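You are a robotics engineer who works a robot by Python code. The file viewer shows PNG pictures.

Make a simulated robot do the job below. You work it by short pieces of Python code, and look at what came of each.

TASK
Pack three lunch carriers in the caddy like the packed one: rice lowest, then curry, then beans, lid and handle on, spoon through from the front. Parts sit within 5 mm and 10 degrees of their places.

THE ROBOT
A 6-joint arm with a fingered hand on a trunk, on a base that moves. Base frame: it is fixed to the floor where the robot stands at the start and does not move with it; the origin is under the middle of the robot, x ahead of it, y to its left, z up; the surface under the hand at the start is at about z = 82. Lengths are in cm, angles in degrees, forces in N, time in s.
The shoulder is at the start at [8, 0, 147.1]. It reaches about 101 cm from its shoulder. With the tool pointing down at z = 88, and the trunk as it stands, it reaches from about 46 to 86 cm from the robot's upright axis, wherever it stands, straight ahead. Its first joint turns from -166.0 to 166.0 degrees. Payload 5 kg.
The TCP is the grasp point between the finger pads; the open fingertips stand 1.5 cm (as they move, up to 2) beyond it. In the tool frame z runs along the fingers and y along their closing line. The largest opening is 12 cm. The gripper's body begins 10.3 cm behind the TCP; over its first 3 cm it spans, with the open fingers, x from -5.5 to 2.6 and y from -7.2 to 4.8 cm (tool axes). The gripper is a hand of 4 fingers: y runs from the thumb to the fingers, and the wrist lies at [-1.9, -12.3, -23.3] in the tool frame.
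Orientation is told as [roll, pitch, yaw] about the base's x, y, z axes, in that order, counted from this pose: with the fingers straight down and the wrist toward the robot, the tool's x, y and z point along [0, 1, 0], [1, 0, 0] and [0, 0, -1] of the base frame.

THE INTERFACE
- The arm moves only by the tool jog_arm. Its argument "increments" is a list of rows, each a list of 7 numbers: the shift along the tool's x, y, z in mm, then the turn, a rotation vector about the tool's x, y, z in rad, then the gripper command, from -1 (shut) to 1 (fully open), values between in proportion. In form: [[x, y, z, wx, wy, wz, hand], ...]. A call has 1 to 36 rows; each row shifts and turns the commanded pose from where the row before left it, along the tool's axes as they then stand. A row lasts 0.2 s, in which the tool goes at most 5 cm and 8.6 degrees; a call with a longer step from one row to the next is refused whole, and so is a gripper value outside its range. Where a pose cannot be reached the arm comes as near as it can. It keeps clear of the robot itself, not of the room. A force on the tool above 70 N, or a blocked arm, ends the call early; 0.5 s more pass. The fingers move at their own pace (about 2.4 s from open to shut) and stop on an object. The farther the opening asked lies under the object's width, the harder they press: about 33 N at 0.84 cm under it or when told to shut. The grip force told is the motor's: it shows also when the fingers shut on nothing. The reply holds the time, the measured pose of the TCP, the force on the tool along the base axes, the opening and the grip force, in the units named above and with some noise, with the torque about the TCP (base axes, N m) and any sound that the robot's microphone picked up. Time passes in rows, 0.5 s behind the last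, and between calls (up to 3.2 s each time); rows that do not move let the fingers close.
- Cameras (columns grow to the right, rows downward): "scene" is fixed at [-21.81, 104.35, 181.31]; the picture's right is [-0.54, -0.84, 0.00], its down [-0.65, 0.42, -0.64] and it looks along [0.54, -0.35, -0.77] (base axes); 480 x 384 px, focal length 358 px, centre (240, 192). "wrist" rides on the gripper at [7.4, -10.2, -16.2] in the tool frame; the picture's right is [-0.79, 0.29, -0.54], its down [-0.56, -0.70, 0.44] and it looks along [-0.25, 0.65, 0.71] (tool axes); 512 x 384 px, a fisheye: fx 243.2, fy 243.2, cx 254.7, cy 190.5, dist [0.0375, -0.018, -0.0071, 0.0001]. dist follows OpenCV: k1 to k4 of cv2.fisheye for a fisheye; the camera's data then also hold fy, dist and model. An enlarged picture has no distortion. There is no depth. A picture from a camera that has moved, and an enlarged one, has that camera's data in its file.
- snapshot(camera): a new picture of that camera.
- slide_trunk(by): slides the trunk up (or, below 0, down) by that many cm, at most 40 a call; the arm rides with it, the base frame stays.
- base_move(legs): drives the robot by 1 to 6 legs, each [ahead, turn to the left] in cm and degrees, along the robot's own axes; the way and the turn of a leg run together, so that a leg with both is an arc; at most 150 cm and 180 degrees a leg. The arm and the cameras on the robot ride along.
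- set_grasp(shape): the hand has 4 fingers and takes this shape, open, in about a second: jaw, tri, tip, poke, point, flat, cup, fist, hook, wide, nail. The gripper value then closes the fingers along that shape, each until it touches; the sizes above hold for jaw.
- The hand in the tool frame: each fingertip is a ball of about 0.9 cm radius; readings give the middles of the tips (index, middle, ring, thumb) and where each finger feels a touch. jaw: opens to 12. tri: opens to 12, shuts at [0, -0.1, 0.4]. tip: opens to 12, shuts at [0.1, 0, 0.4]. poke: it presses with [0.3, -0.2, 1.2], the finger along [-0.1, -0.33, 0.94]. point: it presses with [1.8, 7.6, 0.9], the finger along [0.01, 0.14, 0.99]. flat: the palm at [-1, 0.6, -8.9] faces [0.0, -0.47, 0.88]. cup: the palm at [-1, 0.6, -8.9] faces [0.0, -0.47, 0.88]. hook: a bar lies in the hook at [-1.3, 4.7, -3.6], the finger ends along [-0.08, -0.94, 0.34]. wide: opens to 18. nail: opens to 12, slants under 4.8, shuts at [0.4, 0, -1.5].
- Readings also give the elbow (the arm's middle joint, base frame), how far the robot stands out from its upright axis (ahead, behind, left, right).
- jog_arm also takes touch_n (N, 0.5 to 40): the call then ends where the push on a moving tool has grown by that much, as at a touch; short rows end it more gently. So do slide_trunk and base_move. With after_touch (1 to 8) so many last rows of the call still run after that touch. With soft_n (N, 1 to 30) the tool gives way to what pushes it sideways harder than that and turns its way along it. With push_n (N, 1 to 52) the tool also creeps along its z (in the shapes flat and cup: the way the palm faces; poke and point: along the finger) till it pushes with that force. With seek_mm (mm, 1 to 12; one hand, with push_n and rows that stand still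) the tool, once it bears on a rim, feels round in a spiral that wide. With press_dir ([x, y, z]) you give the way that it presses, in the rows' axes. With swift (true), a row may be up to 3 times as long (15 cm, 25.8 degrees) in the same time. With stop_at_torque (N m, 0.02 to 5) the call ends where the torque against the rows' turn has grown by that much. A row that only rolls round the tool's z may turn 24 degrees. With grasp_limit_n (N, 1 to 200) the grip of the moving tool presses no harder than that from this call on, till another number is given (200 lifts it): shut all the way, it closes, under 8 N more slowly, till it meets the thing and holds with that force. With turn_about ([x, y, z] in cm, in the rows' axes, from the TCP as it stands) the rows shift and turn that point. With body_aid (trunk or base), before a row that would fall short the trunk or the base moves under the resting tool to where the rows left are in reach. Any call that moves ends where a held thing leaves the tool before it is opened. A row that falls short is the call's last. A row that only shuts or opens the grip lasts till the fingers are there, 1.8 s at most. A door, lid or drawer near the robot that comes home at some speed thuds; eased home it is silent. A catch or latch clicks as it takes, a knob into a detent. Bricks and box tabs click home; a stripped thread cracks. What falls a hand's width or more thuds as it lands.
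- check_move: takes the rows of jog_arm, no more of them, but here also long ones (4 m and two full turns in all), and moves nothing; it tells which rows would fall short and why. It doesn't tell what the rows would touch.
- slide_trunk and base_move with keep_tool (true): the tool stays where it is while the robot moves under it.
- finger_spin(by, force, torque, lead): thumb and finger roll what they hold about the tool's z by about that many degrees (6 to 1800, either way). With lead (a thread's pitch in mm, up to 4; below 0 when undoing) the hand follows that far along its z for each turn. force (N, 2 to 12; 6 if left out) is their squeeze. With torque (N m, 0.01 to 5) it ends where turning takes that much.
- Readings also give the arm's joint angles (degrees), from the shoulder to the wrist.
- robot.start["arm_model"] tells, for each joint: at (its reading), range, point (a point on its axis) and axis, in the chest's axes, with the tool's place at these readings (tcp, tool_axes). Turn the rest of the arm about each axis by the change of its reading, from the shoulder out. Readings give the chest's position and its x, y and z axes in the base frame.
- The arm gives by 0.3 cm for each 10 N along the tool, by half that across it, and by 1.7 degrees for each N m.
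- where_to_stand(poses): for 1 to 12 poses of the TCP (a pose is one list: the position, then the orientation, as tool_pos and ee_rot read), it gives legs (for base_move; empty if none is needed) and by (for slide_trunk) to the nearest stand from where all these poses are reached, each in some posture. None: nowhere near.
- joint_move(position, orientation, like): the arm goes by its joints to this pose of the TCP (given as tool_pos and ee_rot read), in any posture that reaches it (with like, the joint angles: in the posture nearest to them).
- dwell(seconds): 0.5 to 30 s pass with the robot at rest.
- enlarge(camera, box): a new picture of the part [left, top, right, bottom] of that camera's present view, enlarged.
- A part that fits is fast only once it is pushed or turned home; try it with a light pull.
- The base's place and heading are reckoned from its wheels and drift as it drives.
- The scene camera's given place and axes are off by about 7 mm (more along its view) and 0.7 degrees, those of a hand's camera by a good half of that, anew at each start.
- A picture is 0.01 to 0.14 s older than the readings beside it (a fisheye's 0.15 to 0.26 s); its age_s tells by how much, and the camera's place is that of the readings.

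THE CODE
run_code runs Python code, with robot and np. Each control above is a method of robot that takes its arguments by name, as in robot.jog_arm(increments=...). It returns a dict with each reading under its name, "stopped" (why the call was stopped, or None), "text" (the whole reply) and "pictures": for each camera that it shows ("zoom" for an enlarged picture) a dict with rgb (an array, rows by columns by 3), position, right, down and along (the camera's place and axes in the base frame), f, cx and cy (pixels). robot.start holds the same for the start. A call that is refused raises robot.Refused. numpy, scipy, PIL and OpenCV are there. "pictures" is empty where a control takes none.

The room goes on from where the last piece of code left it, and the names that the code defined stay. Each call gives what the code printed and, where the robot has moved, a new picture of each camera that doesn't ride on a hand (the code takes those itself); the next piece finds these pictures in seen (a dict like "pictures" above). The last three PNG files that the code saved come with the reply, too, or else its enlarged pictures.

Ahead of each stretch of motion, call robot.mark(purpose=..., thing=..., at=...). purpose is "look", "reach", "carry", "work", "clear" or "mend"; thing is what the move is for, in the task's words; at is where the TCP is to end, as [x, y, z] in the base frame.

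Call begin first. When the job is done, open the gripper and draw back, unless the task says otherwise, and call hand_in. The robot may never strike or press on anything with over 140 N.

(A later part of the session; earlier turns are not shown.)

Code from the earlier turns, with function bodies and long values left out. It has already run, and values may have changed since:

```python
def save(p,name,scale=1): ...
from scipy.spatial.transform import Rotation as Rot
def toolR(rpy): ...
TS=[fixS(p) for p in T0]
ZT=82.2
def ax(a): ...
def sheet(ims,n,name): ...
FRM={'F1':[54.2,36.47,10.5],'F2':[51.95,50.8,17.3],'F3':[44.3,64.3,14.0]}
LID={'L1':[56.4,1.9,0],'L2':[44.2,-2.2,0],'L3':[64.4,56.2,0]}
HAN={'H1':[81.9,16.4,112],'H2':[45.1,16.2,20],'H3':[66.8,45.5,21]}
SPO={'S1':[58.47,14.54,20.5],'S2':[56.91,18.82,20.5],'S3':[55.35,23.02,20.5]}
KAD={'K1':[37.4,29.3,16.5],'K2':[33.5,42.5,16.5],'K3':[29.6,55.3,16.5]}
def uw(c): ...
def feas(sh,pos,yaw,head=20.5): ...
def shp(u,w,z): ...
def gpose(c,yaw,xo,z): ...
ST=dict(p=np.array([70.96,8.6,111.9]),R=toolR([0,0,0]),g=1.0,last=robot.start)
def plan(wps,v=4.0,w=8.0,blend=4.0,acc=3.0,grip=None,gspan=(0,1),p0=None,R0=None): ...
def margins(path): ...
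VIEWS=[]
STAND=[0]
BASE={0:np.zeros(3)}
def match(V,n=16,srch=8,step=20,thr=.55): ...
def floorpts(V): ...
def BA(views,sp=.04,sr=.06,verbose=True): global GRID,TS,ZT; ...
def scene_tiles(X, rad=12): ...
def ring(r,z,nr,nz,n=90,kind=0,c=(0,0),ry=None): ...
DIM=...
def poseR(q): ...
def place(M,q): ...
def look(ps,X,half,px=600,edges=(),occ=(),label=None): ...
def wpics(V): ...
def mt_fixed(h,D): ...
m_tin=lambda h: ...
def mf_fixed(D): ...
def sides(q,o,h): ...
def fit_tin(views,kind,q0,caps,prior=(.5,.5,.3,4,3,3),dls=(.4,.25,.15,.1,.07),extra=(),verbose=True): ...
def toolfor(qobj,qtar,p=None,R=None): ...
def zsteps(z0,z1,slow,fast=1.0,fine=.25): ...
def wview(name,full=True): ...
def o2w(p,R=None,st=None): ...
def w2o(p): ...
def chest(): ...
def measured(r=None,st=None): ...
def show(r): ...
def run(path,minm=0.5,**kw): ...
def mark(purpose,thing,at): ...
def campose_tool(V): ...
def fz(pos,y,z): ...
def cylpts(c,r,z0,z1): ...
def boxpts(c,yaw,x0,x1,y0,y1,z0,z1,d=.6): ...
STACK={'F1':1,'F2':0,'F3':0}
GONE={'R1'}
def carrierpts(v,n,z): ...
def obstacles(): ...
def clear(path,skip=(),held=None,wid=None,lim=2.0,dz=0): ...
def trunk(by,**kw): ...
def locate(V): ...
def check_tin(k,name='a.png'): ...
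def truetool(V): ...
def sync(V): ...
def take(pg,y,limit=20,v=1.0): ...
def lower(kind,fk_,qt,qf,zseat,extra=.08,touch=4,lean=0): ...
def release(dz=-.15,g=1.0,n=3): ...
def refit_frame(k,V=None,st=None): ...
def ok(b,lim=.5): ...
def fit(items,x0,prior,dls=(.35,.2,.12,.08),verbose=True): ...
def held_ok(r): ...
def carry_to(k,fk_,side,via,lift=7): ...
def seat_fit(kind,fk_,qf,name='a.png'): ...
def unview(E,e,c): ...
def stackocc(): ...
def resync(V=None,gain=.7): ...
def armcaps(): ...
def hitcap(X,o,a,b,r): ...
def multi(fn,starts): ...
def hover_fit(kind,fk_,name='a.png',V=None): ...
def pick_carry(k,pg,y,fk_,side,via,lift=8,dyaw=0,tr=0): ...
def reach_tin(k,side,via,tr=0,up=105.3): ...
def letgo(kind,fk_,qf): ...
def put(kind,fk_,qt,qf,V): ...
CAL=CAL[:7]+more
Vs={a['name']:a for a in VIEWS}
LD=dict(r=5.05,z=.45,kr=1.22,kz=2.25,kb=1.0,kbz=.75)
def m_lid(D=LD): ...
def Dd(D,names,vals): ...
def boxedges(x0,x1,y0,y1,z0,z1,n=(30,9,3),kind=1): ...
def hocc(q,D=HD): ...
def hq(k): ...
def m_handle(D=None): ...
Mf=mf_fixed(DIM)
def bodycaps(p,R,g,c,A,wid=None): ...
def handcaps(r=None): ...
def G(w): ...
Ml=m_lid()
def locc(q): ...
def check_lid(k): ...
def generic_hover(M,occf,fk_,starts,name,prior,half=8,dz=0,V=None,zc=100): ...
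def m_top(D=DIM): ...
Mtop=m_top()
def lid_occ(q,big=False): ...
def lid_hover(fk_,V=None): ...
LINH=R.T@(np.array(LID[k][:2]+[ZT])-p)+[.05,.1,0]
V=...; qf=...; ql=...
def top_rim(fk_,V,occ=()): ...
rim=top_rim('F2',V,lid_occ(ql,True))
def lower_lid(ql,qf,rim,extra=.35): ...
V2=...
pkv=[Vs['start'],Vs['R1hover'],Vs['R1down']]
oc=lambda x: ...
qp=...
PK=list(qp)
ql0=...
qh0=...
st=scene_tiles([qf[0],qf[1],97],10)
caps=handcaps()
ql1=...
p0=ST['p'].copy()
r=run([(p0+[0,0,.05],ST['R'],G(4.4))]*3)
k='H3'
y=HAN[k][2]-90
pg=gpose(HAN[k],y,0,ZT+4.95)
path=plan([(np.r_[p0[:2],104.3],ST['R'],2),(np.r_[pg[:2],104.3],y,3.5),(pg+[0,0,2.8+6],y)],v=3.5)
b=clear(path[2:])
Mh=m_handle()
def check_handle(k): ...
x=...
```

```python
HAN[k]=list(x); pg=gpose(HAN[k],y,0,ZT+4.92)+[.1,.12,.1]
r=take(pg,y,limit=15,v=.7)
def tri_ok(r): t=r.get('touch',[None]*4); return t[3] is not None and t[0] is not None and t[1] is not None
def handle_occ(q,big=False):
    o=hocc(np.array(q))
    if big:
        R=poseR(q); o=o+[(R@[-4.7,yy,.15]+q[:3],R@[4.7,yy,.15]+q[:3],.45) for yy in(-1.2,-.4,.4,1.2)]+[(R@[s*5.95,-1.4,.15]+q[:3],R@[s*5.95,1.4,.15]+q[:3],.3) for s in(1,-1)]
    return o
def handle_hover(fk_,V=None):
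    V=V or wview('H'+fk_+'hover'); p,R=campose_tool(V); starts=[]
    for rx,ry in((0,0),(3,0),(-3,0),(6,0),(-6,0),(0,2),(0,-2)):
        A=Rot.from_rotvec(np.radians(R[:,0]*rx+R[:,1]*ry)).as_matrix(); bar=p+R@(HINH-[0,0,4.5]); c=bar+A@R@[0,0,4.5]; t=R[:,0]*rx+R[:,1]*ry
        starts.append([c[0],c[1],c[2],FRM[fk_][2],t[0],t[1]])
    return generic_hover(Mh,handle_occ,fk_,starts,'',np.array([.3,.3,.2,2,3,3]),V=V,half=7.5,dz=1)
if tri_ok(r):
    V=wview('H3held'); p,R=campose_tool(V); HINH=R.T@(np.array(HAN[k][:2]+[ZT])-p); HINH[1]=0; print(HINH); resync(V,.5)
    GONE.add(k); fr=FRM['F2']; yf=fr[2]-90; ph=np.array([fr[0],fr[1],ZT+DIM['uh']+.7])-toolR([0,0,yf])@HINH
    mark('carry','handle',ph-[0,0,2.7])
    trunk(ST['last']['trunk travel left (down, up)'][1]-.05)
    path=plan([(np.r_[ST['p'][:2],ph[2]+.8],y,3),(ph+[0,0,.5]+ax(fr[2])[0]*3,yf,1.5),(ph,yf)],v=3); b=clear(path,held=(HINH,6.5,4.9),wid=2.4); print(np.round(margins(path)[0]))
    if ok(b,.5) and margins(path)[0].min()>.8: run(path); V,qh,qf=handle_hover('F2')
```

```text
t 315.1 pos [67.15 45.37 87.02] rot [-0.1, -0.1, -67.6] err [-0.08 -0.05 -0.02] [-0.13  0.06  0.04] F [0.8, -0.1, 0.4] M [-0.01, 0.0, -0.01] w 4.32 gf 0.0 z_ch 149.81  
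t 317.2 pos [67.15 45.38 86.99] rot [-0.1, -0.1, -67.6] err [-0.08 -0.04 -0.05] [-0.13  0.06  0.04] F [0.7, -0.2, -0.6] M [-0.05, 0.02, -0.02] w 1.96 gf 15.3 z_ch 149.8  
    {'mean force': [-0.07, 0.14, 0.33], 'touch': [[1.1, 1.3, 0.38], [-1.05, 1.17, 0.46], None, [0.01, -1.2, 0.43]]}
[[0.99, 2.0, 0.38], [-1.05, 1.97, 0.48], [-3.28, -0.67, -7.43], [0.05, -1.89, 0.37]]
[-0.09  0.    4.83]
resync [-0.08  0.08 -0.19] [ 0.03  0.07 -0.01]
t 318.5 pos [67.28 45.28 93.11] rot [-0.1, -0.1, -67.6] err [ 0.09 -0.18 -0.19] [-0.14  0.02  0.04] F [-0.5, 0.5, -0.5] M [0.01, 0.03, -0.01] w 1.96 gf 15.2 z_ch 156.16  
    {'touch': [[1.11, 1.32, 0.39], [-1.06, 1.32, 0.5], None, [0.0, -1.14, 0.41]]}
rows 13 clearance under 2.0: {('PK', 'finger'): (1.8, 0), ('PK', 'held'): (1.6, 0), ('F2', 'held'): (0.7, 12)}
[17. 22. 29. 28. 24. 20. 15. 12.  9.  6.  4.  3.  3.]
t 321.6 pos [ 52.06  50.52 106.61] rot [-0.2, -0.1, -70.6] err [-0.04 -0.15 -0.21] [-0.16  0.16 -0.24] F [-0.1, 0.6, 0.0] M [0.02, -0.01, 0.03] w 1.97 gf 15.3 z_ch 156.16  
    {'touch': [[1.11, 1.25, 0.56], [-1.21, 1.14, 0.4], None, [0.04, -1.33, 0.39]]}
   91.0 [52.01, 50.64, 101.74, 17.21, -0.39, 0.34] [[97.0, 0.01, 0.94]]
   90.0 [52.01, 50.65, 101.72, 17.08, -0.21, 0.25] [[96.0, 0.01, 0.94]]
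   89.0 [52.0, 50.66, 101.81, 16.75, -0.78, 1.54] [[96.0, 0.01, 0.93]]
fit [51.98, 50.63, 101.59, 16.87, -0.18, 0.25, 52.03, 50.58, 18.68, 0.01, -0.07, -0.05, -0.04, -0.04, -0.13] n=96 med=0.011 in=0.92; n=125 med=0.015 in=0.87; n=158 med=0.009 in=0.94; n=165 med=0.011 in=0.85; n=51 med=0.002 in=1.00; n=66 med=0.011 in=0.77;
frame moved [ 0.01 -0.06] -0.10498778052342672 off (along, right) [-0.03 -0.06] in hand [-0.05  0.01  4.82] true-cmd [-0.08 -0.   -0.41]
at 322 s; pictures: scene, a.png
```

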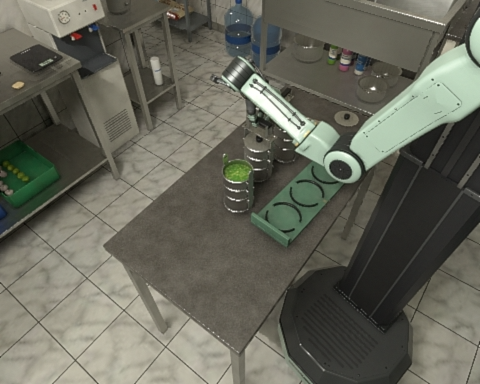

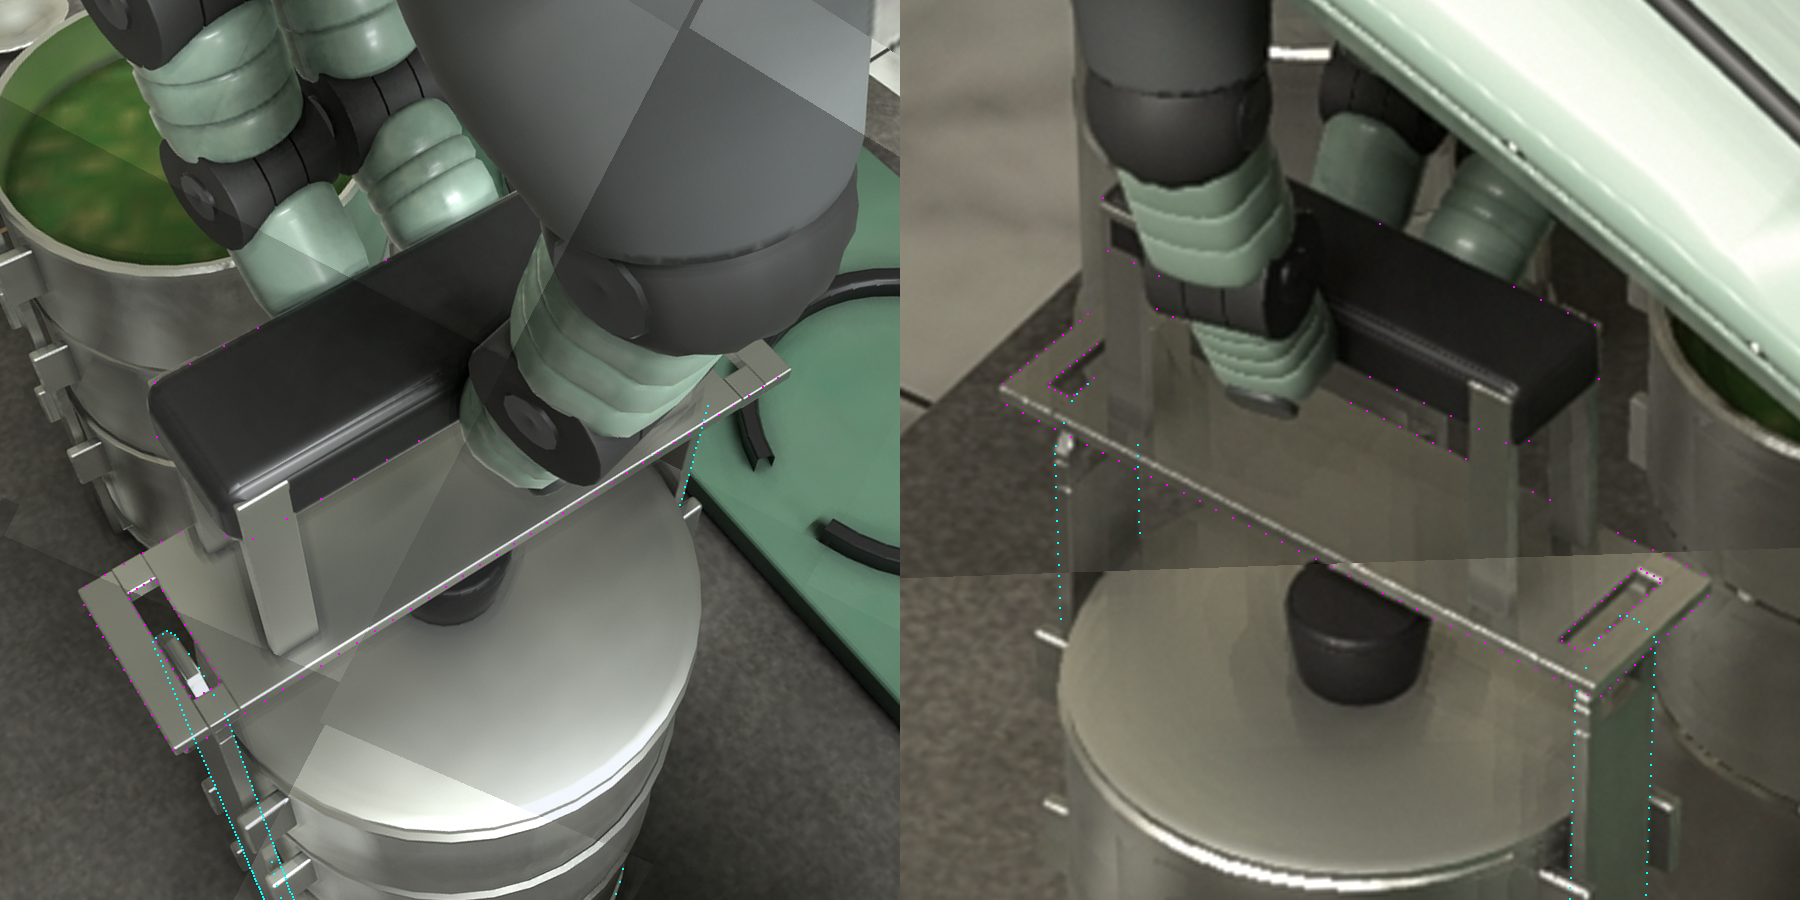

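```python
def lower_handle(qh,qf,extra=.3):
    p_ref,R_ref=ST['p'].copy(),ST['R'].copy(); UT=ZT+DIM['uh']; zs=ZT+17.22
    tar=lambda z:toolfor(qh,[qf[0],qf[1],z,qf[3],0,0],p_ref,R_ref)
    z0=min(qh[2],UT+.3); path=plan([tar(z0)],v=.3,w=1.0,acc=1.0)
    for z in zsteps(z0,zs-extra,[(0,200)],fine=.2): path.append(tar(z)+(ST['g'],))
    return run(path,touch_n=3)
def handle_down(fk_,qf):
    V2=wview('H'+fk_+'down'); p,R=campose_tool(V2); print('plate bottom over table',(p+R@HINH)[2]-ZT)
    c=[qf[0],qf[1],ZT+18]; sheet([look(wpics(V2),c,7.5,800),look(scene_tiles(c,10),c,7.5,800)],2,'b.png'); return V2
r=lower_handle(qh,qf); V2=handle_down('F2',qf)
```

```text
t 326.0 pos [ 52.1   50.56 104.24] rot [0.3, 0.1, -68.8] err [0. 0. 0.] [0. 0. 0.] F [0.6, 0.0, 1.0] M [0.02, -0.02, 0.01] w 1.88 gf 15.1 z_ch 156.16 STOP stopped in row 17: the force on the tool changed by as much as was asked; the commanded pose now lies on the row's line, as far along as the tool got
    {'touch': [[1.11, 1.29, 0.52], [-1.12, 1.16, 0.37], None, [-0.02, -1.37, 0.39]], 'stopped in row 17': "the force on the tool changed by as much as was asked; the commanded pose now lies on the row's line, as far along as the tool got"}
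plate bottom over table 17.241402631904904
at 326 s; pictures: scene, b.png
```

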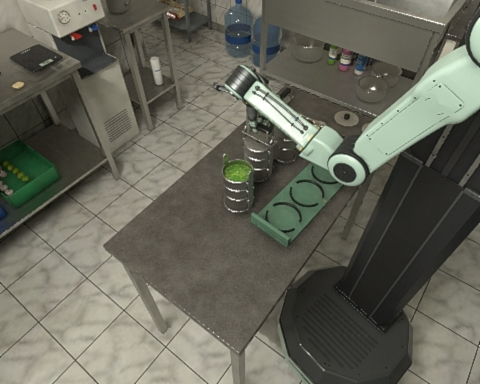

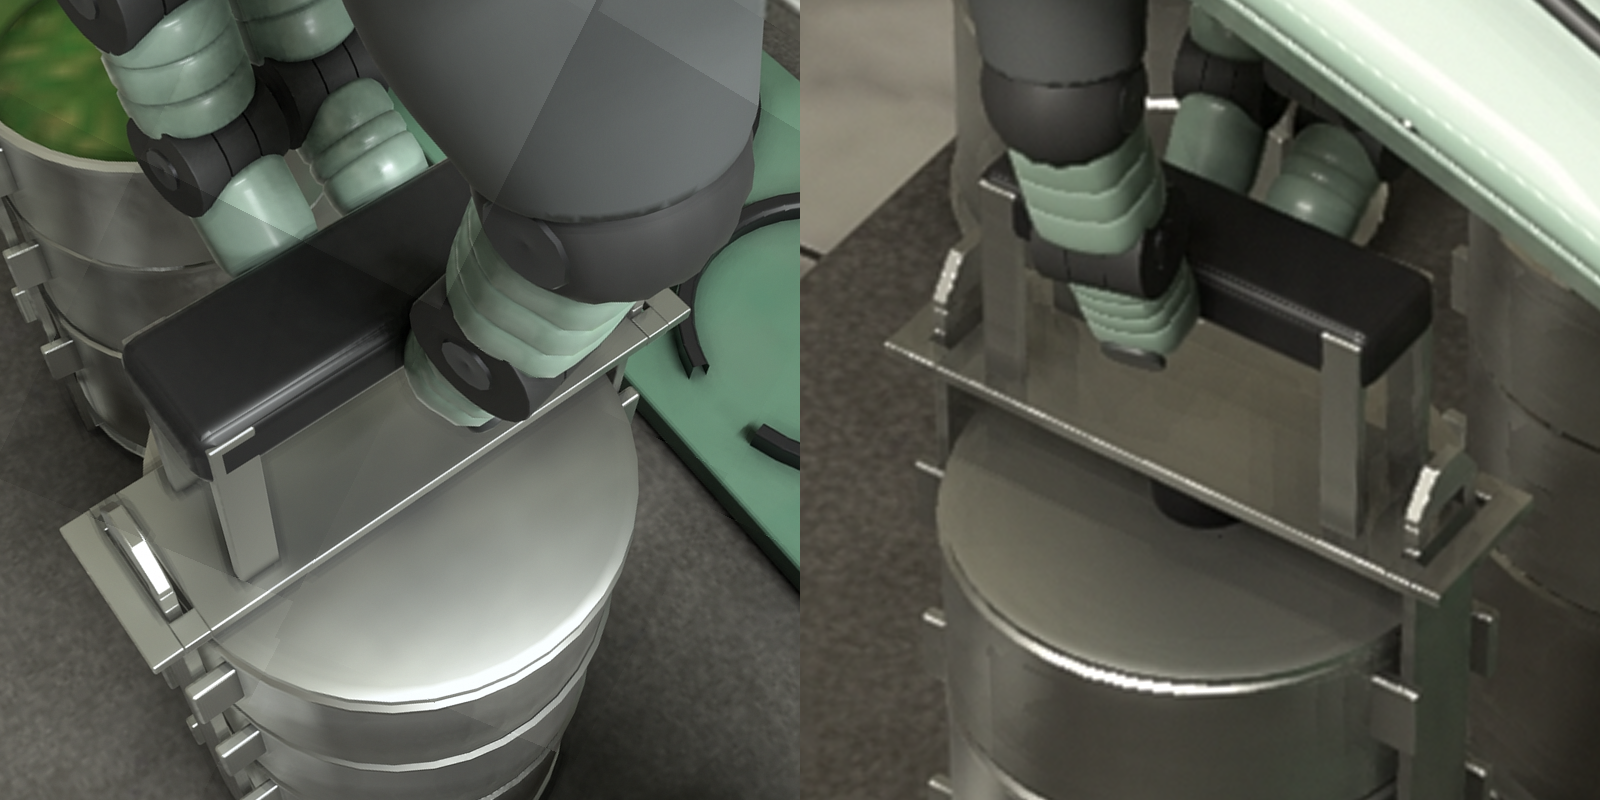

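```python
resync(V2,1); p0=ST['p'].copy(); FRM['F2']=[qf[0],qf[1],qf[3]]
mark('clear','handle',p0+[0,0,4]); r=run([(p0+[0,0,.03],ST['R'],G(4.6))]*3); STACK['F2']=5
if 'touch' not in r:
    path=plan([(p0+[0,0,3.2],ST['R'],1.2),(p0+[-1,-3,4.2],25)],v=2.5); b=clear(path[2:]); print(np.round(margins(path)[0]))
    if ok(b): run(path)
for u in(7,9,11):
    for w in(-5,-2,1):
        S_=lambda z:shp(u,w,z); tz=lambda pos,y:max([0]+[z for z in range(125,157) if feas(S_(z),pos,y,10)>6])
        pk=[tz(gpose(LID[k],40,0,84.3),40) for k in('L1','L2')]+[tz(gpose(HAN['H1'],23,0,87),23),tz(gpose(HAN['H2'],110.5,0,87),110.5)]+[tz([v[0],v[1],84.3],110.5) for v in SPO.values()]
        hv=[feas(S_(156),[FRM[k][0],FRM[k][1],107],FRM[k][2]+90,10) for k in('F1','F3')]
        ins=[min(feas(S_(156),np.array([v[0],v[1],100.5])-ax(v[2])[0]*d,v[2]+90,10) for d in(9,24)) for v in FRM.values()]
        car=[min(feas(S_(156),[v[0],v[1],z],v[2]+90,10) for z in(103.3,107)) for v in list(FRM.values())+list(KAD.values())]
        print(u,w,pk,np.round(hv),np.round(ins),np.round(car))
c,A=chest(); print(uw(c),np.degrees(np.arctan2(A[1,0],A[0,0]))-20.5)
```

```text
resync [ 0.15 -0.04 -0.15] [0.08 0.04 0.02]
t 327.9 pos [ 52.12  50.55 104.24] rot [0.3, 0.1, -68.8] err [-0.13  0.04  0.12] [-0.08 -0.04 -0.02] F [0.4, 1.0, -0.7] M [-0.02, 0.0, 0.0] w 4.52 gf 0.0 z_ch 156.16  
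    {'mean force': [0.08, 0.48, -0.21]}
rows 15 clearance under 2.0: {('F2', 'thumb'): (1.9, 0)}
[ 7.  6.  5.  8. 12. 15. 19. 22. 24. 27. 28. 29. 29. 28. 27. 26. 26.]
t 331.6 pos [ 51.18  47.54 108.43] rot [-0.4, -0.3, 25.9] err [-0.07  0.03  0.14] [-0.24 -0.44  0.05] F [0.3, 0.3, 0.5] M [-0.01, 0.02, 0.0] w 4.45 gf 0.0 z_ch 156.16  
7 -5 [156, 156, 149, 156, 155, 156, 156] [19. 12.] [23. 28. 31.] [19. 24. -1.  8. 19. 29.]
7 -2 [156, 156, 148, 156, 154, 155, 156] [17. 21.] [20. 26. 37.] [17. 28. 13.  6. 17. 27.]
7 1 [156, 156, 147, 156, 153, 154, 156] [15. 28.] [18. 23. 37.] [15. 25. 21.  4. 14. 24.]
9 -5 [156, 156, 152, 156, 156, 156, 156] [17. 22.] [22. 28. 36.] [17. 28. 13.  8. 19. 29.]
9 -2 [156, 156, 151, 156, 156, 156, 156] [15. 29.] [20. 26. 39.] [15. 26. 22.  6. 16. 26.]
9 1 [156, 156, 150, 156, 155, 156, 156] [13. 34.] [18. 24. 37.] [13. 23. 28.  3. 14. 24.]
11 -5 [156, 156, 155, 156, 156, 156, 156] [16. 29.] [21. 28. 41.] [16. 26. 22.  8. 18. 28.]
11 -2 [156, 156, 154, 156, 156, 156, 156] [14. 35.] [19. 26. 39.] [14. 24. 29.  5. 16. 26.]
11 1 [156, 156, 153, 156, 156, 156, 156] [12. 34.] [17. 24. 37.] [12. 21. 34.  3. 14. 24.]
[13.67 32.27] 78.28498038369587
at 332 s; pictures: scene
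```

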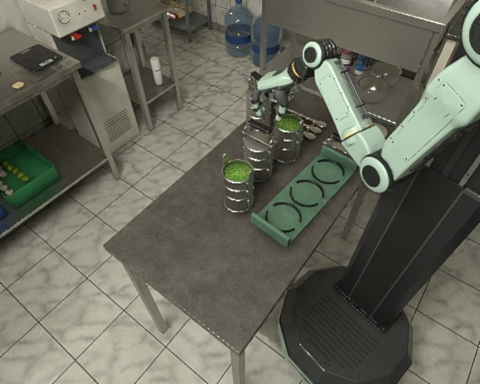

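```python
pg=gpose(LID['L1'],40,0,ZT+2.3); mark('reach','lid',pg)
r=robot.base_move(legs=[[-34.4,-16.4]]); ST['p'],ST['R']=measured(r); show(r); print(r['robot x, y, heading'])
if not r['stopped']:
    r=robot.base_move(legs=[[0,-73]],keep_tool=True); show(r); print(r['robot x, y, heading'],r['joint angles'])
    STAND[0]=2; BASE[2]=BASE[1]*.3; ST['p'],ST['R']=measured(r); r['stand']=2
    V=wview('C0'); save(V['base'],'a.png',2)
    m=match(V,srch=24,thr=.6); d=np.array([a[3]-a[2] for a in m]); print(len(m),np.median(d,0),d.std(0))
```

```text
t 334.4 pos [ 53.47  -0.41 108.39] rot [-0.3, -0.1, 10.1] err [0. 0. 0.] [0. 0. 0.] F [-0.5, -0.2, 0.9] M [0.03, -0.02, 0.02] w 4.45 gf 0.1 z_ch 156.14  
[2.35, 1.01, 83.9]
t 345.2 pos [ 53.49  -0.6  108.24] rot [-0.7, -0.2, 9.3] err [ 0.03 -0.19 -0.15] [-0.38 -0.16 -0.8 ] F [0.4, -0.2, -0.3] M [0.02, -0.01, 0.0] w 4.45 gf 0.1 z_ch 156.15  
[2.22, 1.22, 10.7] [21.6, -2.5, 0.0, 127.5, 11.8, -89.6, -17.0]
144 [-0.38  0.06  0.  ] [0.15 0.11 0.  ]
at 345 s; pictures: scene, a.png
```

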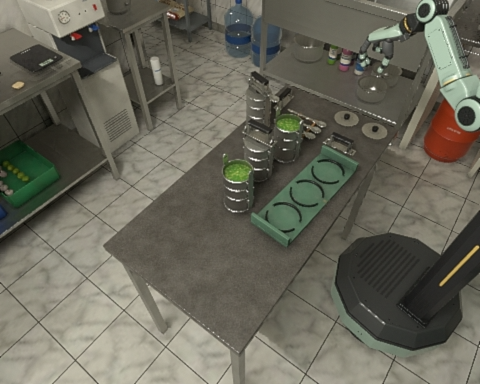

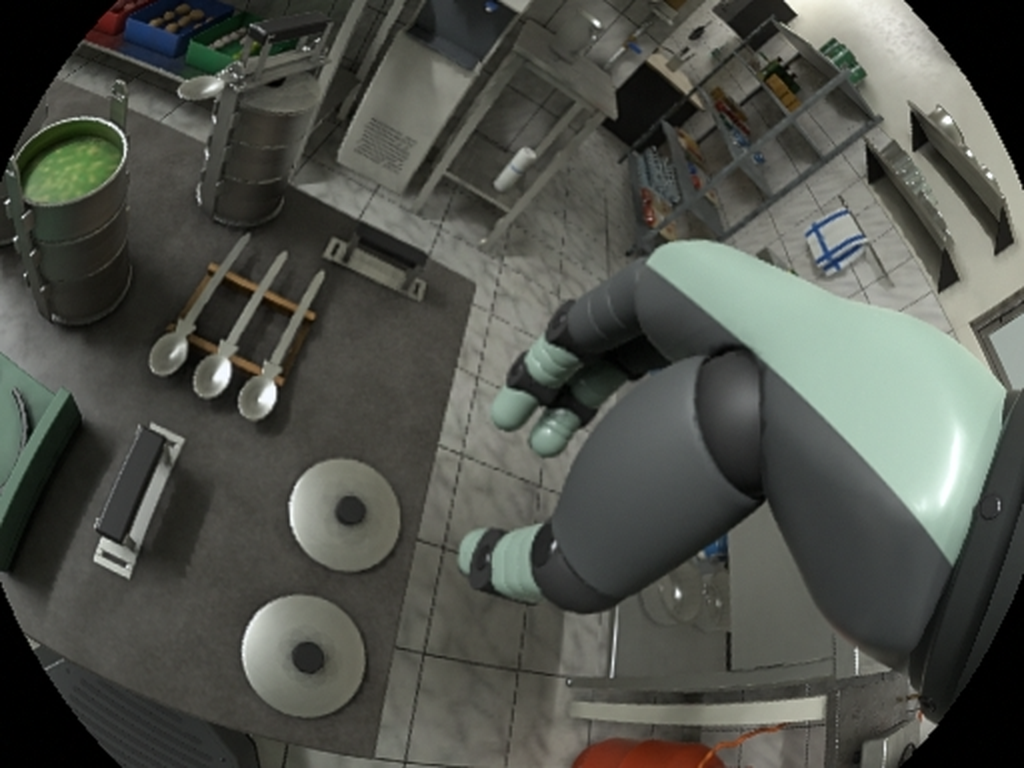

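```python
import types
names=[n for n,v in globals().items() if isinstance(v,types.FunctionType) and not n.startswith('_')]
V=VIEWS[-1]; print(V['name'],V['stand'],[v['name'] for v in CAL])
BASE[2][:2]+=(-.38,.06); match(V); floorpts(V); print(len(V['m']),len(V['fl']))
CAL.append(V); BA(CAL,sp=.07,sr=.08); match(V); floorpts(V); BA(CAL,sp=.07,sr=.08)
ST['p'],ST['R']=campose_tool(V); print(ST['p'],measured()[0],Rot.from_matrix(ST['R']@toolR([0,0,0]).T).as_euler('xyz',degrees=True))
save(V['base'],'b.png',2)
```

```text
C0 2 ['start', 'R1pre', 'R1pre2', 'R1low', 'R1hover', 'F1after2', 'A0', 'R2pre', 'RF3hover', 'C3pre', 'CF3hover', 'B1pre', 'BF3down', 'R3pre', 'RF2down', 'C2pre', 'CF1down', 'C1pre', 'B2pre', 'B3pre']
149 11
scene [-0.17 -0.74 -0.03] [ 0.   -0.19 -0.61] hand [-0.27 -0.27 -0.14] [-0.03  0.32  0.42] +- [0.04 0.04 0.05] [0.02 0.03 0.1 ] grid [158.43  55.32   0.36  30.02] ZT 82.026 +-0.075 rms 3.0036326939005495 {0: array([0., 0., 0.]), 1: array([ 0.58, -0.73, -0.85]), 2: array([ 0.04, -0.57, -0.52])}
   start 97 17 [-0.    0.07 -0.01] [-0.01 -0.07 -0.07]
   R1pre 51 17 [ 0.08 -0.1   0.15] [-0.    0.03  0.04]
   R1pre2 53 20 [ 0.    0.03 -0.02] [ 0.1  -0.09 -0.07]
   R1low 60 14 [0.08 0.05 0.11] [0.01 0.03 0.07]
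   R1hover 141 9 [ 0.02 -0.07 -0.05] [-0.04  0.02  0.03]
   F1after2 142 5 [-0.02 -0.06 -0.07] [-0.01  0.04  0.02]
   A0 102 17 [ 0.09 -0.02 -0.01] [-0.04  0.02 -0.09]
   R2pre 35 22 [-0.03  0.06  0.07] [ 0.1  -0.    0.05]
   RF3hover 76 7 [ 0.2  -0.19 -0.25] [0.07 0.21 0.05]
   C3pre 50 16 [ 0.   -0.03  0.02] [ 0.01 -0.    0.27]
   CF3hover 165 5 [ 0.06  0.13 -0.03] [ 0.05 -0.12 -0.09]
   B1pre 86 7 [-0.01 -0.04  0.01] [-0.1  -0.03 -0.05]
   BF3down 109 4 [-0.   -0.01 -0.05] [-0.08 -0.06  0.05]
   R3pre 112 5 [-0.03  0.01  0.18] [0.   0.09 0.03]
   RF2down 57 5 [ 0.01 -0.01 -0.02] [-0.03  0.05 -0.06]
   C2pre 121 4 [-0.09  0.07 -0.03] [ 0.02 -0.07 -0.05]
   CF1down 80 3 [ 0.04  0.05 -0.05] [-0.12 -0.07 -0.07]
   C1pre 35 16 [-0.02 -0.1   0.06] [0.06 0.06 0.15]
   B2pre 104 18 [ 0.08  0.03 -0.01] [-0.04  0.09  0.09]
   B3pre 241 3 [-0.02 -0.08  0.04] [ 0.04 -0.05 -0.06]
   C0 149 11 [ 0.1  -0.14  0.  ] [-0.    0.   -0.07]
scene [-0.17 -0.74 -0.03] [ 0.   -0.19 -0.61] hand [-0.27 -0.27 -0.14] [-0.03  0.32  0.42] +- [0.04 0.04 0.05] [0.02 0.03 0.1 ] grid [158.43  55.32   0.36  30.02] ZT 82.026 +-0.075 rms 3.003618553889709 {0: array([0., 0., 0.]), 1: array([ 0.58, -0.73, -0.85]), 2: array([ 0.04, -0.57, -0.53])}
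   start 97 17 [-0.    0.07 -0.01] [-0.01 -0.07 -0.07]
   R1pre 51 17 [ 0.08 -0.1   0.15] [-0.    0.03  0.04]
   R1pre2 53 20 [ 0.    0.03 -0.02] [ 0.1  -0.09 -0.07]
   R1low 60 14 [0.08 0.05 0.11] [0.01 0.03 0.07]
   R1hover 141 9 [ 0.02 -0.07 -0.05] [-0.04  0.02  0.03]
   F1after2 142 5 [-0.02 -0.06 -0.07] [-0.01  0.04  0.02]
   A0 102 17 [ 0.09 -0.02 -0.01] [-0.04  0.02 -0.09]
   R2pre 35 22 [-0.03  0.06  0.07] [ 0.1  -0.    0.05]
   RF3hover 76 7 [ 0.2  -0.19 -0.25] [0.07 0.21 0.05]
   C3pre 50 16 [ 0.   -0.03  0.02] [ 0.01 -0.    0.27]
   CF3hover 165 5 [ 0.06  0.13 -0.03] [ 0.05 -0.12 -0.09]
   B1pre 86 7 [-0.01 -0.04  0.01] [-0.1  -0.03 -0.05]
   BF3down 109 4 [-0.   -0.01 -0.05] [-0.08 -0.06  0.05]
   R3pre 112 5 [-0.03  0.01  0.18] [0.01 0.09 0.03]
   RF2down 57 5 [ 0.01 -0.01 -0.02] [-0.03  0.05 -0.06]
   C2pre 121 4 [-0.09  0.07 -0.03] [ 0.02 -0.07 -0.05]
   CF1down 80 3 [ 0.04  0.05 -0.05] [-0.12 -0.07 -0.07]
   C1pre 35 16 [-0.02 -0.1   0.06] [0.06 0.06 0.15]
   B2pre 104 18 [ 0.08  0.03 -0.01] [-0.04  0.09  0.09]
   B3pre 241 3 [-0.02 -0.08  0.04] [ 0.04 -0.05 -0.06]
   C0 149 11 [ 0.1  -0.14  0.  ] [ 0.    0.   -0.07]
[ 53.05  -0.45 108.26] [ 53.21  -0.44 108.24] [-0.62  0.12  8.9 ]
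at 345 s; pictures: b.png
```

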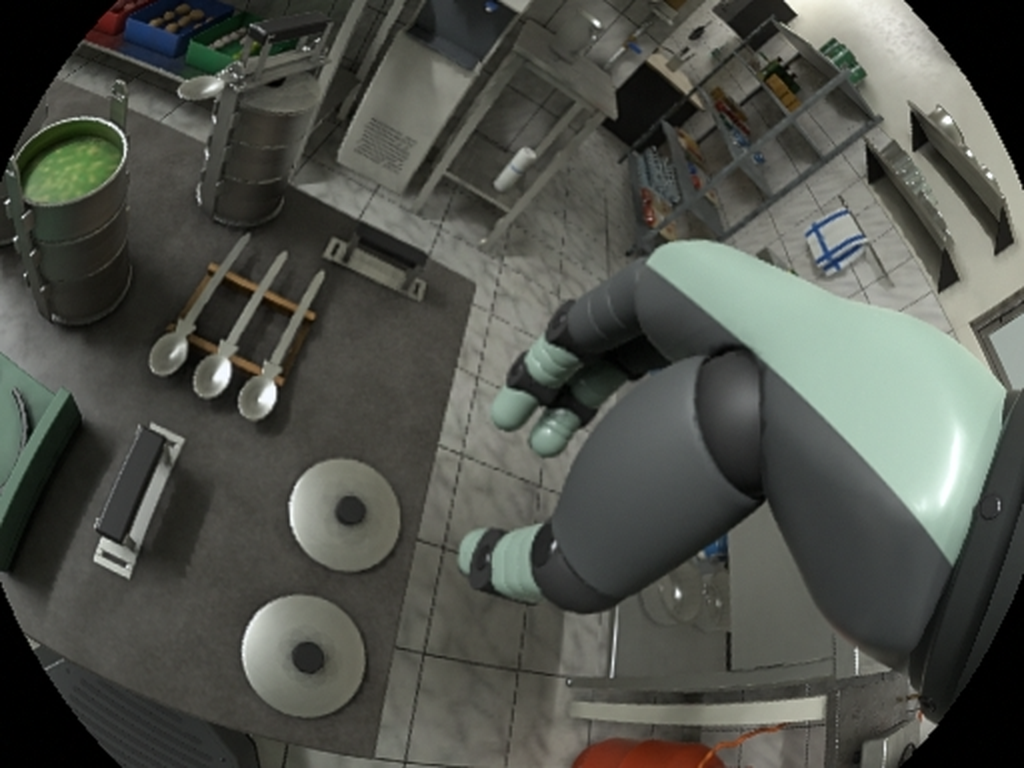

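```python
caps=handcaps(); ac=armcaps()
for k in ['L1','L2']:
    v=LID[k]; st=scene_tiles([v[0],v[1],ZT+1],8); fn=lambda x:place(Ml,np.array([x[0],x[1],ZT,0]))
    x=fit([(wpics(V),fn,lambda x:caps,1),(st,fn,lambda x:caps+ac+stackocc(),.7)],v[:2],[.5,.5],dls=(.35,.25,.15,.1,.07)); print(k,v,x); LID[k]=list(x)+list(v[2:])
for k in ['H1','H2']:
    v=HAN[k]; st=scene_tiles([v[0],v[1],ZT+2],9); qq=lambda x:np.array([x[0],x[1],ZT,x[2]]); fn=lambda x:place(Mh,qq(x))
    x=fit([(wpics(V),fn,lambda x:caps+hocc(qq(x)),1),(st,fn,lambda x:caps+ac+stackocc()+hocc(qq(x)),.7)],v,[.5,.5,2],dls=(.25,.15,.1,.07)); print(k,v,x)
print(FRM,LINH,HINH,chest()[0])
def lidpose(c,y,z): 
    R=toolR([0,0,y]); return np.array([c[0],c[1],z])-R[:,1]*.15
for y in (10,25,40,55,70):
    pg=lidpose(LID['L1'],y,ZT+2.33); print(y,margins([(pg,toolR([0,0,y]),0)])[0],margins([(lidpose(LID['L2'],y,ZT+2.33),toolR([0,0,y]),0)])[0])
for f_ in ('F1','F3'):
    for dy in (90,75,60,45):
        y=FRM[f_][2]+dy; print(f_,dy,[margins([(np.array([FRM[f_][0],FRM[f_][1],z]),toolR([0,0,y]),0)])[0].round(1) for z in (99,103,105,107,109)])
```

```text
fit [56.56, 1.87] n=124 med=0.010 in=0.95; n=126 med=0.010 in=1.00;
L1 [np.float64(56.56279652821902), np.float64(1.8642329864545275), 0] [56.56  1.87]
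fit [44.45, -2.28] n=126 med=0.009 in=0.96; n=126 med=0.010 in=1.00;
L2 [np.float64(44.447204673788285), np.float64(-2.2885764923266607), 0] [44.45 -2.28]
fit [80.61, 16.89, 113.01] n=180 med=0.009 in=0.94; n=138 med=0.022 in=0.80;
H1 [np.float64(80.61324771099255), np.float64(16.892889863225637), np.float64(113.07264137039913)] [ 80.61  16.89 113.01]
fit [45.3, 15.88, 20.47] n=156 med=0.011 in=0.94; n=186 med=0.011 in=0.78;
H2 [np.float64(45.32095732057578), np.float64(15.856228840435978), np.float64(20.483563802274887)] [45.3  15.88 20.47]
{'F1': [np.float64(54.425150247330606), np.float64(35.89043555817131), np.float64(11.846235374904676)], 'F2': [np.float64(52.029139180475276), np.float64(50.578176521677314), np.float64(18.683787831223757)], 'F3': [np.float64(44.41), np.float64(63.97), np.float64(15.4)]} [-0.02  0.17  2.32] [-0.09  0.    4.83] [  1.83   0.91 156.15]
10 [60.66] [47.26]
25 [59.95] [49.9]
40 [51.66] [43.41]
55 [43.22] [33.96]
70 [35.6] [25.67]
F1 90 [array([24.4]), array([19.3]), array([16.8]), array([14.4]), array([12.])]
F1 75 [array([31.]), array([25.6]), array([23.]), array([20.4]), array([17.9])]
F1 60 [array([37.3]), array([31.6]), array([28.8]), array([25.9]), array([23.2])]
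F1 45 [array([42.5]), array([36.4]), array([33.3]), array([30.3]), array([27.3])]
F3 90 [array([21.8]), array([31.]), array([34.6]), array([37.5]), array([34.8])]
F3 75 [array([33.5]), array([40.8]), array([43.9]), array([41.1]), array([38.4])]
F3 60 [array([40.4]), array([47.]), array([46.7]), array([43.7]), array([40.8])]
F3 45 [array([43.8]), array([50.2]), array([47.4]), array([44.4]), array([41.5])]
at 345 s; pictures: 2432_zoom.png, 2433_zoom.png, 2434_zoom.png
```

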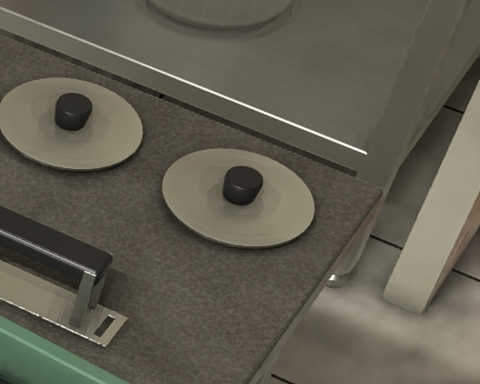

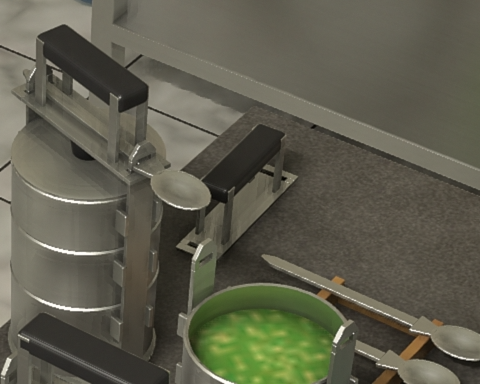

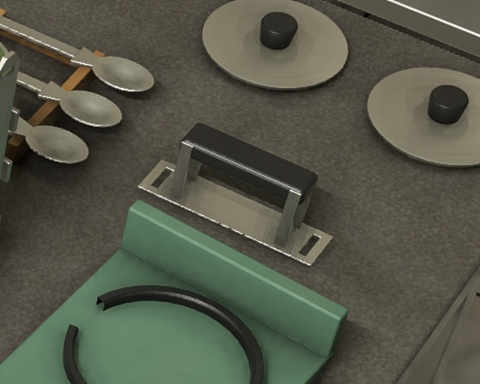

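```python
y=35; pg=lidpose(LID['L1'],y,ZT+2.33); pre=pg+[0,0,2.8]
path=plan([(pre+[0,0,4],y,3),(pre,y)],v=3.5,w=6,grip=G(4.7))
b=clear(path,skip=('L1',)); print(margins(path)[0].min())
if ok(b):
    mark('reach','lid',pg); r=run(path); x=check_lid('L1'); V=VIEWS[-1]
```

```text
rows 10 clearance under 2.0: {}
20.349633277011876
t 347.7 pos [56.63  1.73 87.29] rot [0.0, 0.0, 35.4] err [ 0.19 -0.05  0.13] [ 0.    0.   -0.13] F [0.2, -0.3, 0.7] M [-0.01, -0.03, -0.01] w 4.54 gf 0.1 z_ch 156.15  
view L1pre 69 5 [0.09 0.07 0.1 ] [ 0.04  0.03 -0.03]
fit [56.56, 1.87] n=98 med=0.001 in=0.97; n=114 med=0.010 in=1.00;
moved [-0. -0.] tool [ 0.15  0.12 -0.03]
at 348 s; pictures: scene, a.png
```

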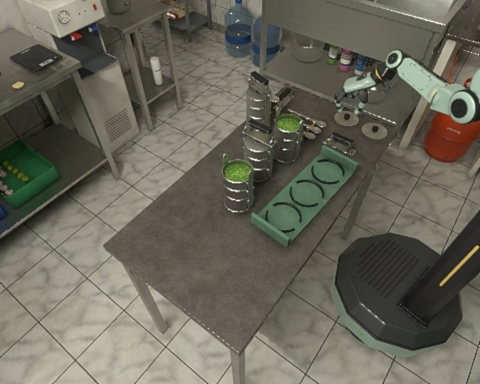

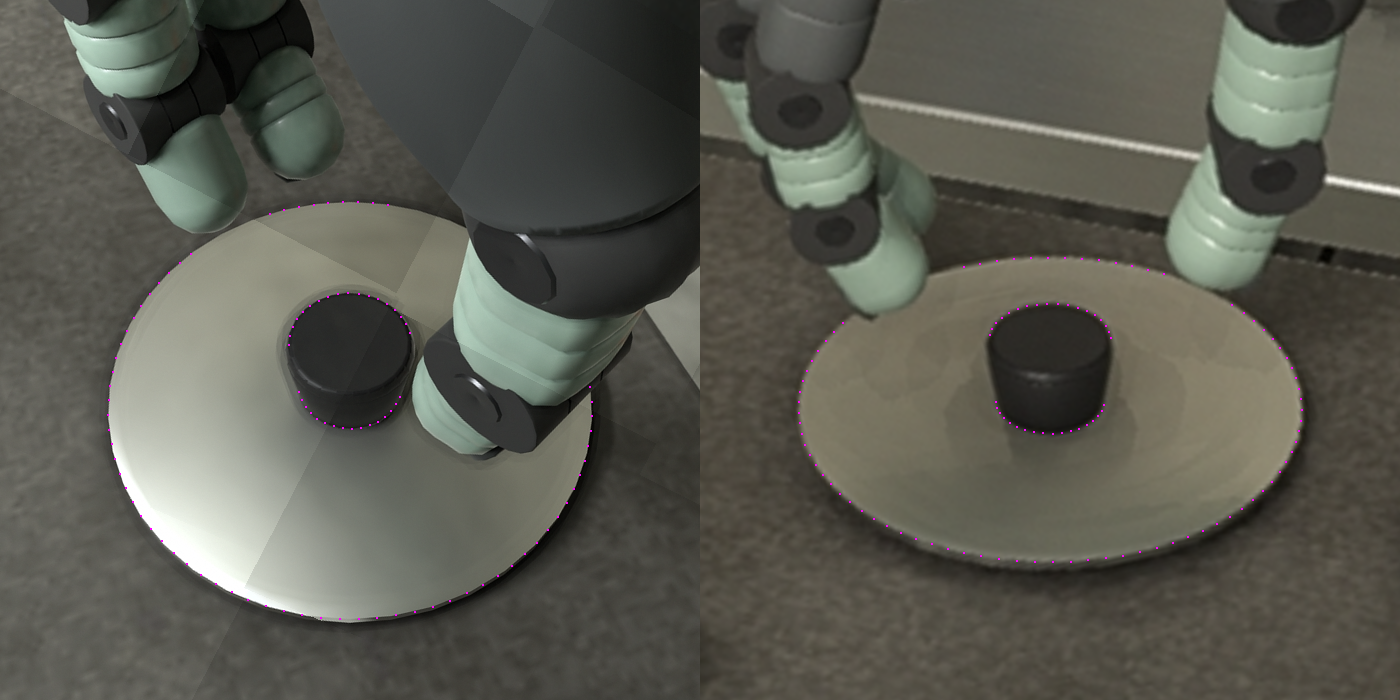

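```python
ST['p']=ST['p']+np.array([.15,.1,0])
r=take(lidpose(x,y,ZT+2.35),y,limit=12,v=.7); print(tri_ok(r))
fr=FRM['F3']; yf=fr[2]+90; R=toolR([0,0,yf]); hov=np.array([fr[0],fr[1],ZT+DIM['uh']+1.0])-R@LINH
p0=ST['p']
path=plan([(p0+[0,0,5],y,3),([46,18,103],62,8),([38,45,106],90,8),(hov+[-.5,-.8,1.5],yf,2),(hov,yf)],v=4,w=6)
b=clear(path,skip=('L1',),held=(LINH,5.1,2.3)); print(margins(path)[0].min())
```

```text
t 349.4 pos [56.53  1.63 84.34] rot [0.1, 0.0, 35.4] err [ 0.1  -0.15 -0.04] [ 0.08  0.06 -0.13] F [-0.1, -0.1, -0.3] M [0.01, 0.0, 0.03] w 4.54 gf 0.0 z_ch 156.15  
t 351.7 pos [56.51  1.64 84.34] rot [0.1, -0.1, 35.4] err [ 0.08 -0.14 -0.04] [ 0.14 -0.02 -0.13] F [-0.6, 0.3, -0.4] M [-0.02, 0.03, -0.03] w 1.67 gf 12.0 z_ch 156.15  
    {'mean force': [-0.09, -0.13, -0.05], 'touch': [[0.77, 1.06, 0.46], [-0.8, 1.04, 0.25], None, [-0.02, -1.11, 0.17]]}
[[1.13, 1.65, 0.53], [-1.19, 1.64, 0.4], [-3.23, -0.74, -7.64], [0.04, -1.82, 0.3]]
True
rows 23 clearance under 2.0: {('F3', 'held'): (1.0, 22)}
23.966697100772024
at 352 s; pictures: scene
```

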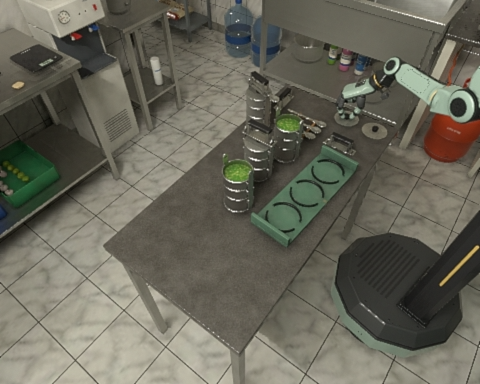

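```python
GONE.add('L1')
path=plan([(p0+[0,0,5],y,3),([46,18,103],62,8),([38,45,106],90,8),(hov+[-.5,-.8,1.5],yf,2),(hov,yf)],v=3.5,w=6,acc=4)
mark('carry','lid',[fr[0],fr[1],ZT+17.3]); r=run(path); print(tri_ok(r))
V,ql,qf=lid_hover('F3'); rim=top_rim('F3',V,lid_occ(ql,True)); print(rim-qf[:3])
```

```text
t 357.3 pos [ 44.46  63.69 104.7 ] rot [-0.3, 0.2, 105.6] err [ 0.02 -0.11  0.08] [-0.11 -0.34 -0.32] F [1.0, -1.0, -0.6] M [0.05, 0.02, -0.01] w 1.62 gf 12.2 z_ch 156.15  
    {'touch': [[0.85, 1.0, 0.42], [-0.8, 1.13, 0.33], None, [-0.16, -1.16, 0.21]]}
True
   58.0 [44.36, 63.94, 102.39, -0.0, 0.83, -1.61] [[60.0, 0.01, 0.97]]
   58.0 [44.36, 63.95, 102.39, 0.0, 0.99, -1.62] [[60.0, 0.01, 0.97]]
   58.0 [44.35, 63.95, 102.36, -0.0, -0.61, -0.34] [[60.0, 0.01, 0.97]]
fit [44.36, 64.02, 102.43, 0.0, -0.37, -1.18, 44.35, 63.9, 15.96, -0.13, 0.1, -0.02, 0.02, 0.1, 0.05] n=60 med=0.005 in=0.90; n=66 med=0.008 in=1.00; n=171 med=0.007 in=0.92; n=171 med=0.018 in=0.75; n=77 med=0.011 in=0.78; n=76 med=0.007 in=0.99;
frame moved [-0.06 -0.07] 0.5591944798878963 off (along, right) [ 0.04 -0.11] in hand [-0.12  0.17  2.28] true-cmd [-0.16  0.04  0.09]
   74.0 [44.46, 63.92, 97.14] [[41.0, 0.01, 0.98], [52.0, 0.03, 0.65]]
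   73.0 [44.46, 63.92, 97.15] [[41.0, 0.01, 0.98], [52.0, 0.03, 0.63]]
   73.0 [44.46, 63.92, 97.15] [[41.0, 0.01, 0.98], [53.0, 0.03, 0.62]]
[ 0.11  0.02 15.12]
at 357 s; pictures: scene, a.png
```

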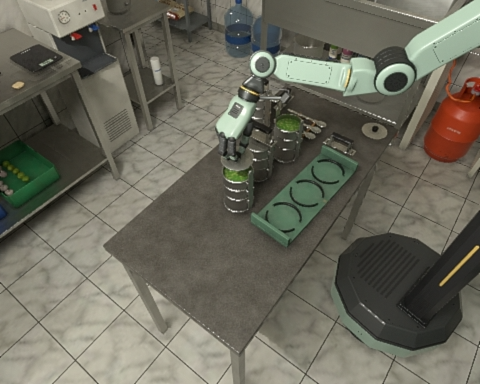

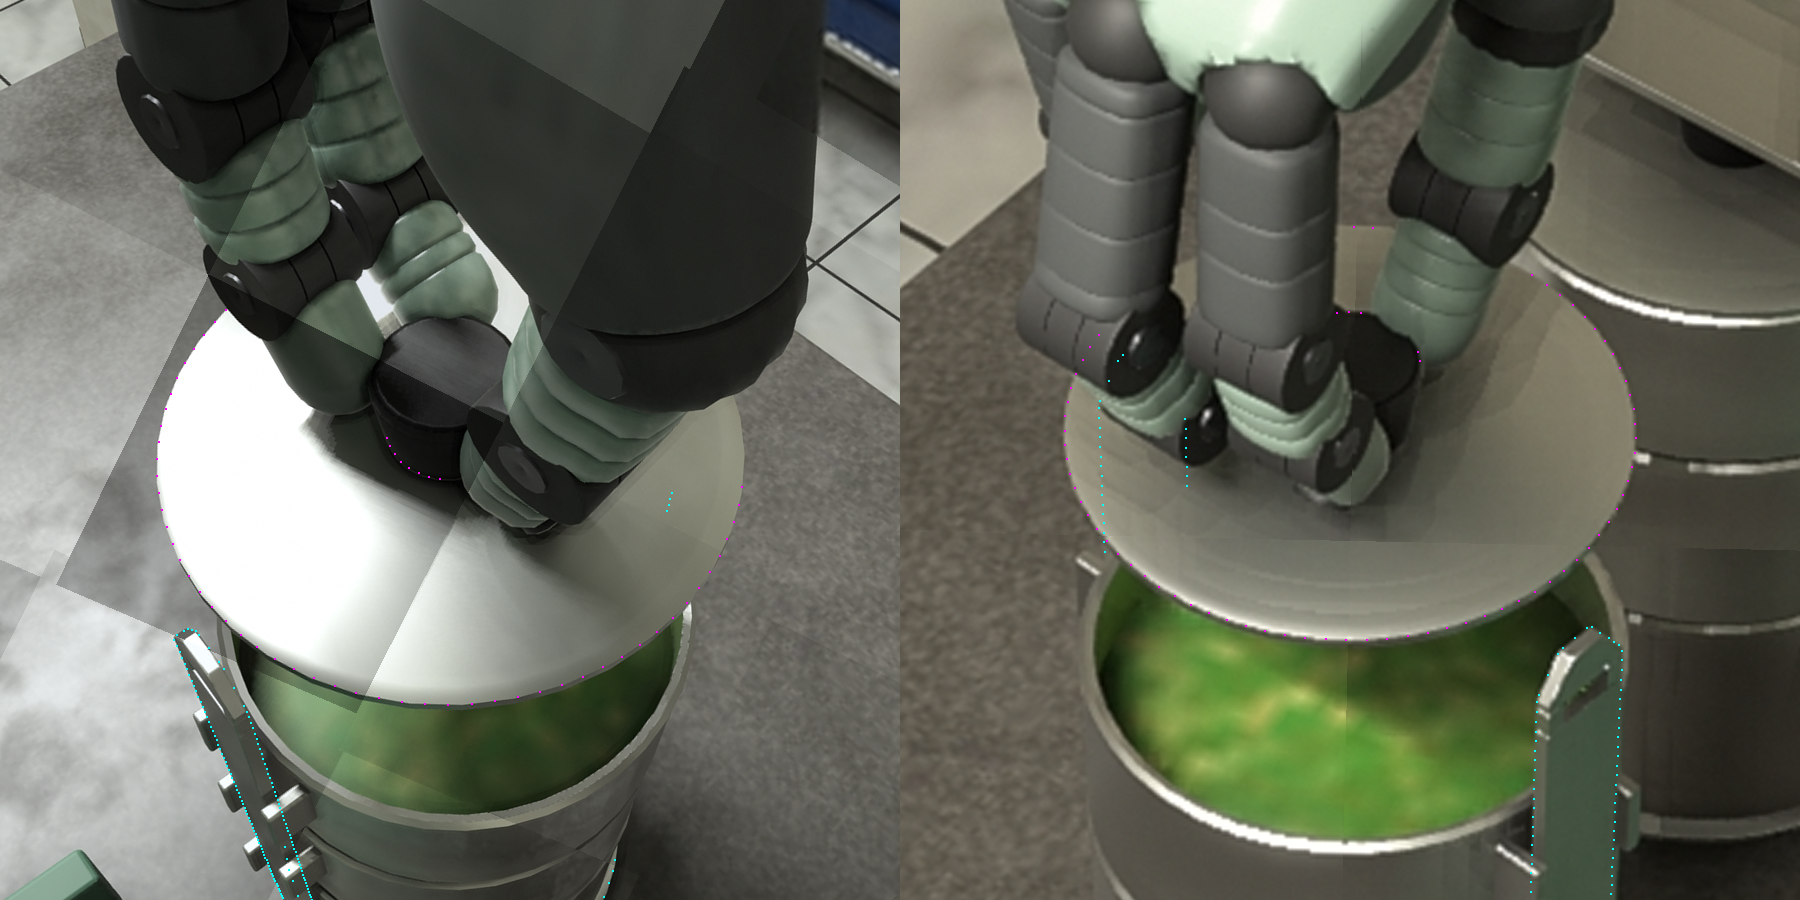

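```python
r=lower_lid(ql,qf,rim)
V2=wview('LF3down'); p,R=campose_tool(V2); print('lid origin over table',(p+R@LINH)[2]-ZT)
c=[qf[0],qf[1],ZT+16]; sheet([look(wpics(V2),c,7.5,800),look(scene_tiles(c,10),c,7.5,800)],2,'b.png')
```

```text
t 361.5 pos [44.6  63.65 99.21] rot [0.5, -0.7, 105.7] err [0. 0. 0.] [0. 0. 0.] F [1.0, 0.6, 0.4] M [0.01, 0.0, -0.02] w 1.61 gf 12.4 z_ch 156.14 STOP stopped in row 17: the force on the tool changed by as much as was asked; the commanded pose now lies on the row's line, as far along as the tool got
    {'touch': [[0.84, 1.14, 0.4], [-0.82, 1.1, 0.21], None, [0.02, -1.12, 0.28]], 'stopped in row 17': "the force on the tool changed by as much as was asked; the commanded pose now lies on the row's line, as far along as the tool got"}
lid origin over table 14.667386613144018
at 362 s; pictures: scene, b.png
```

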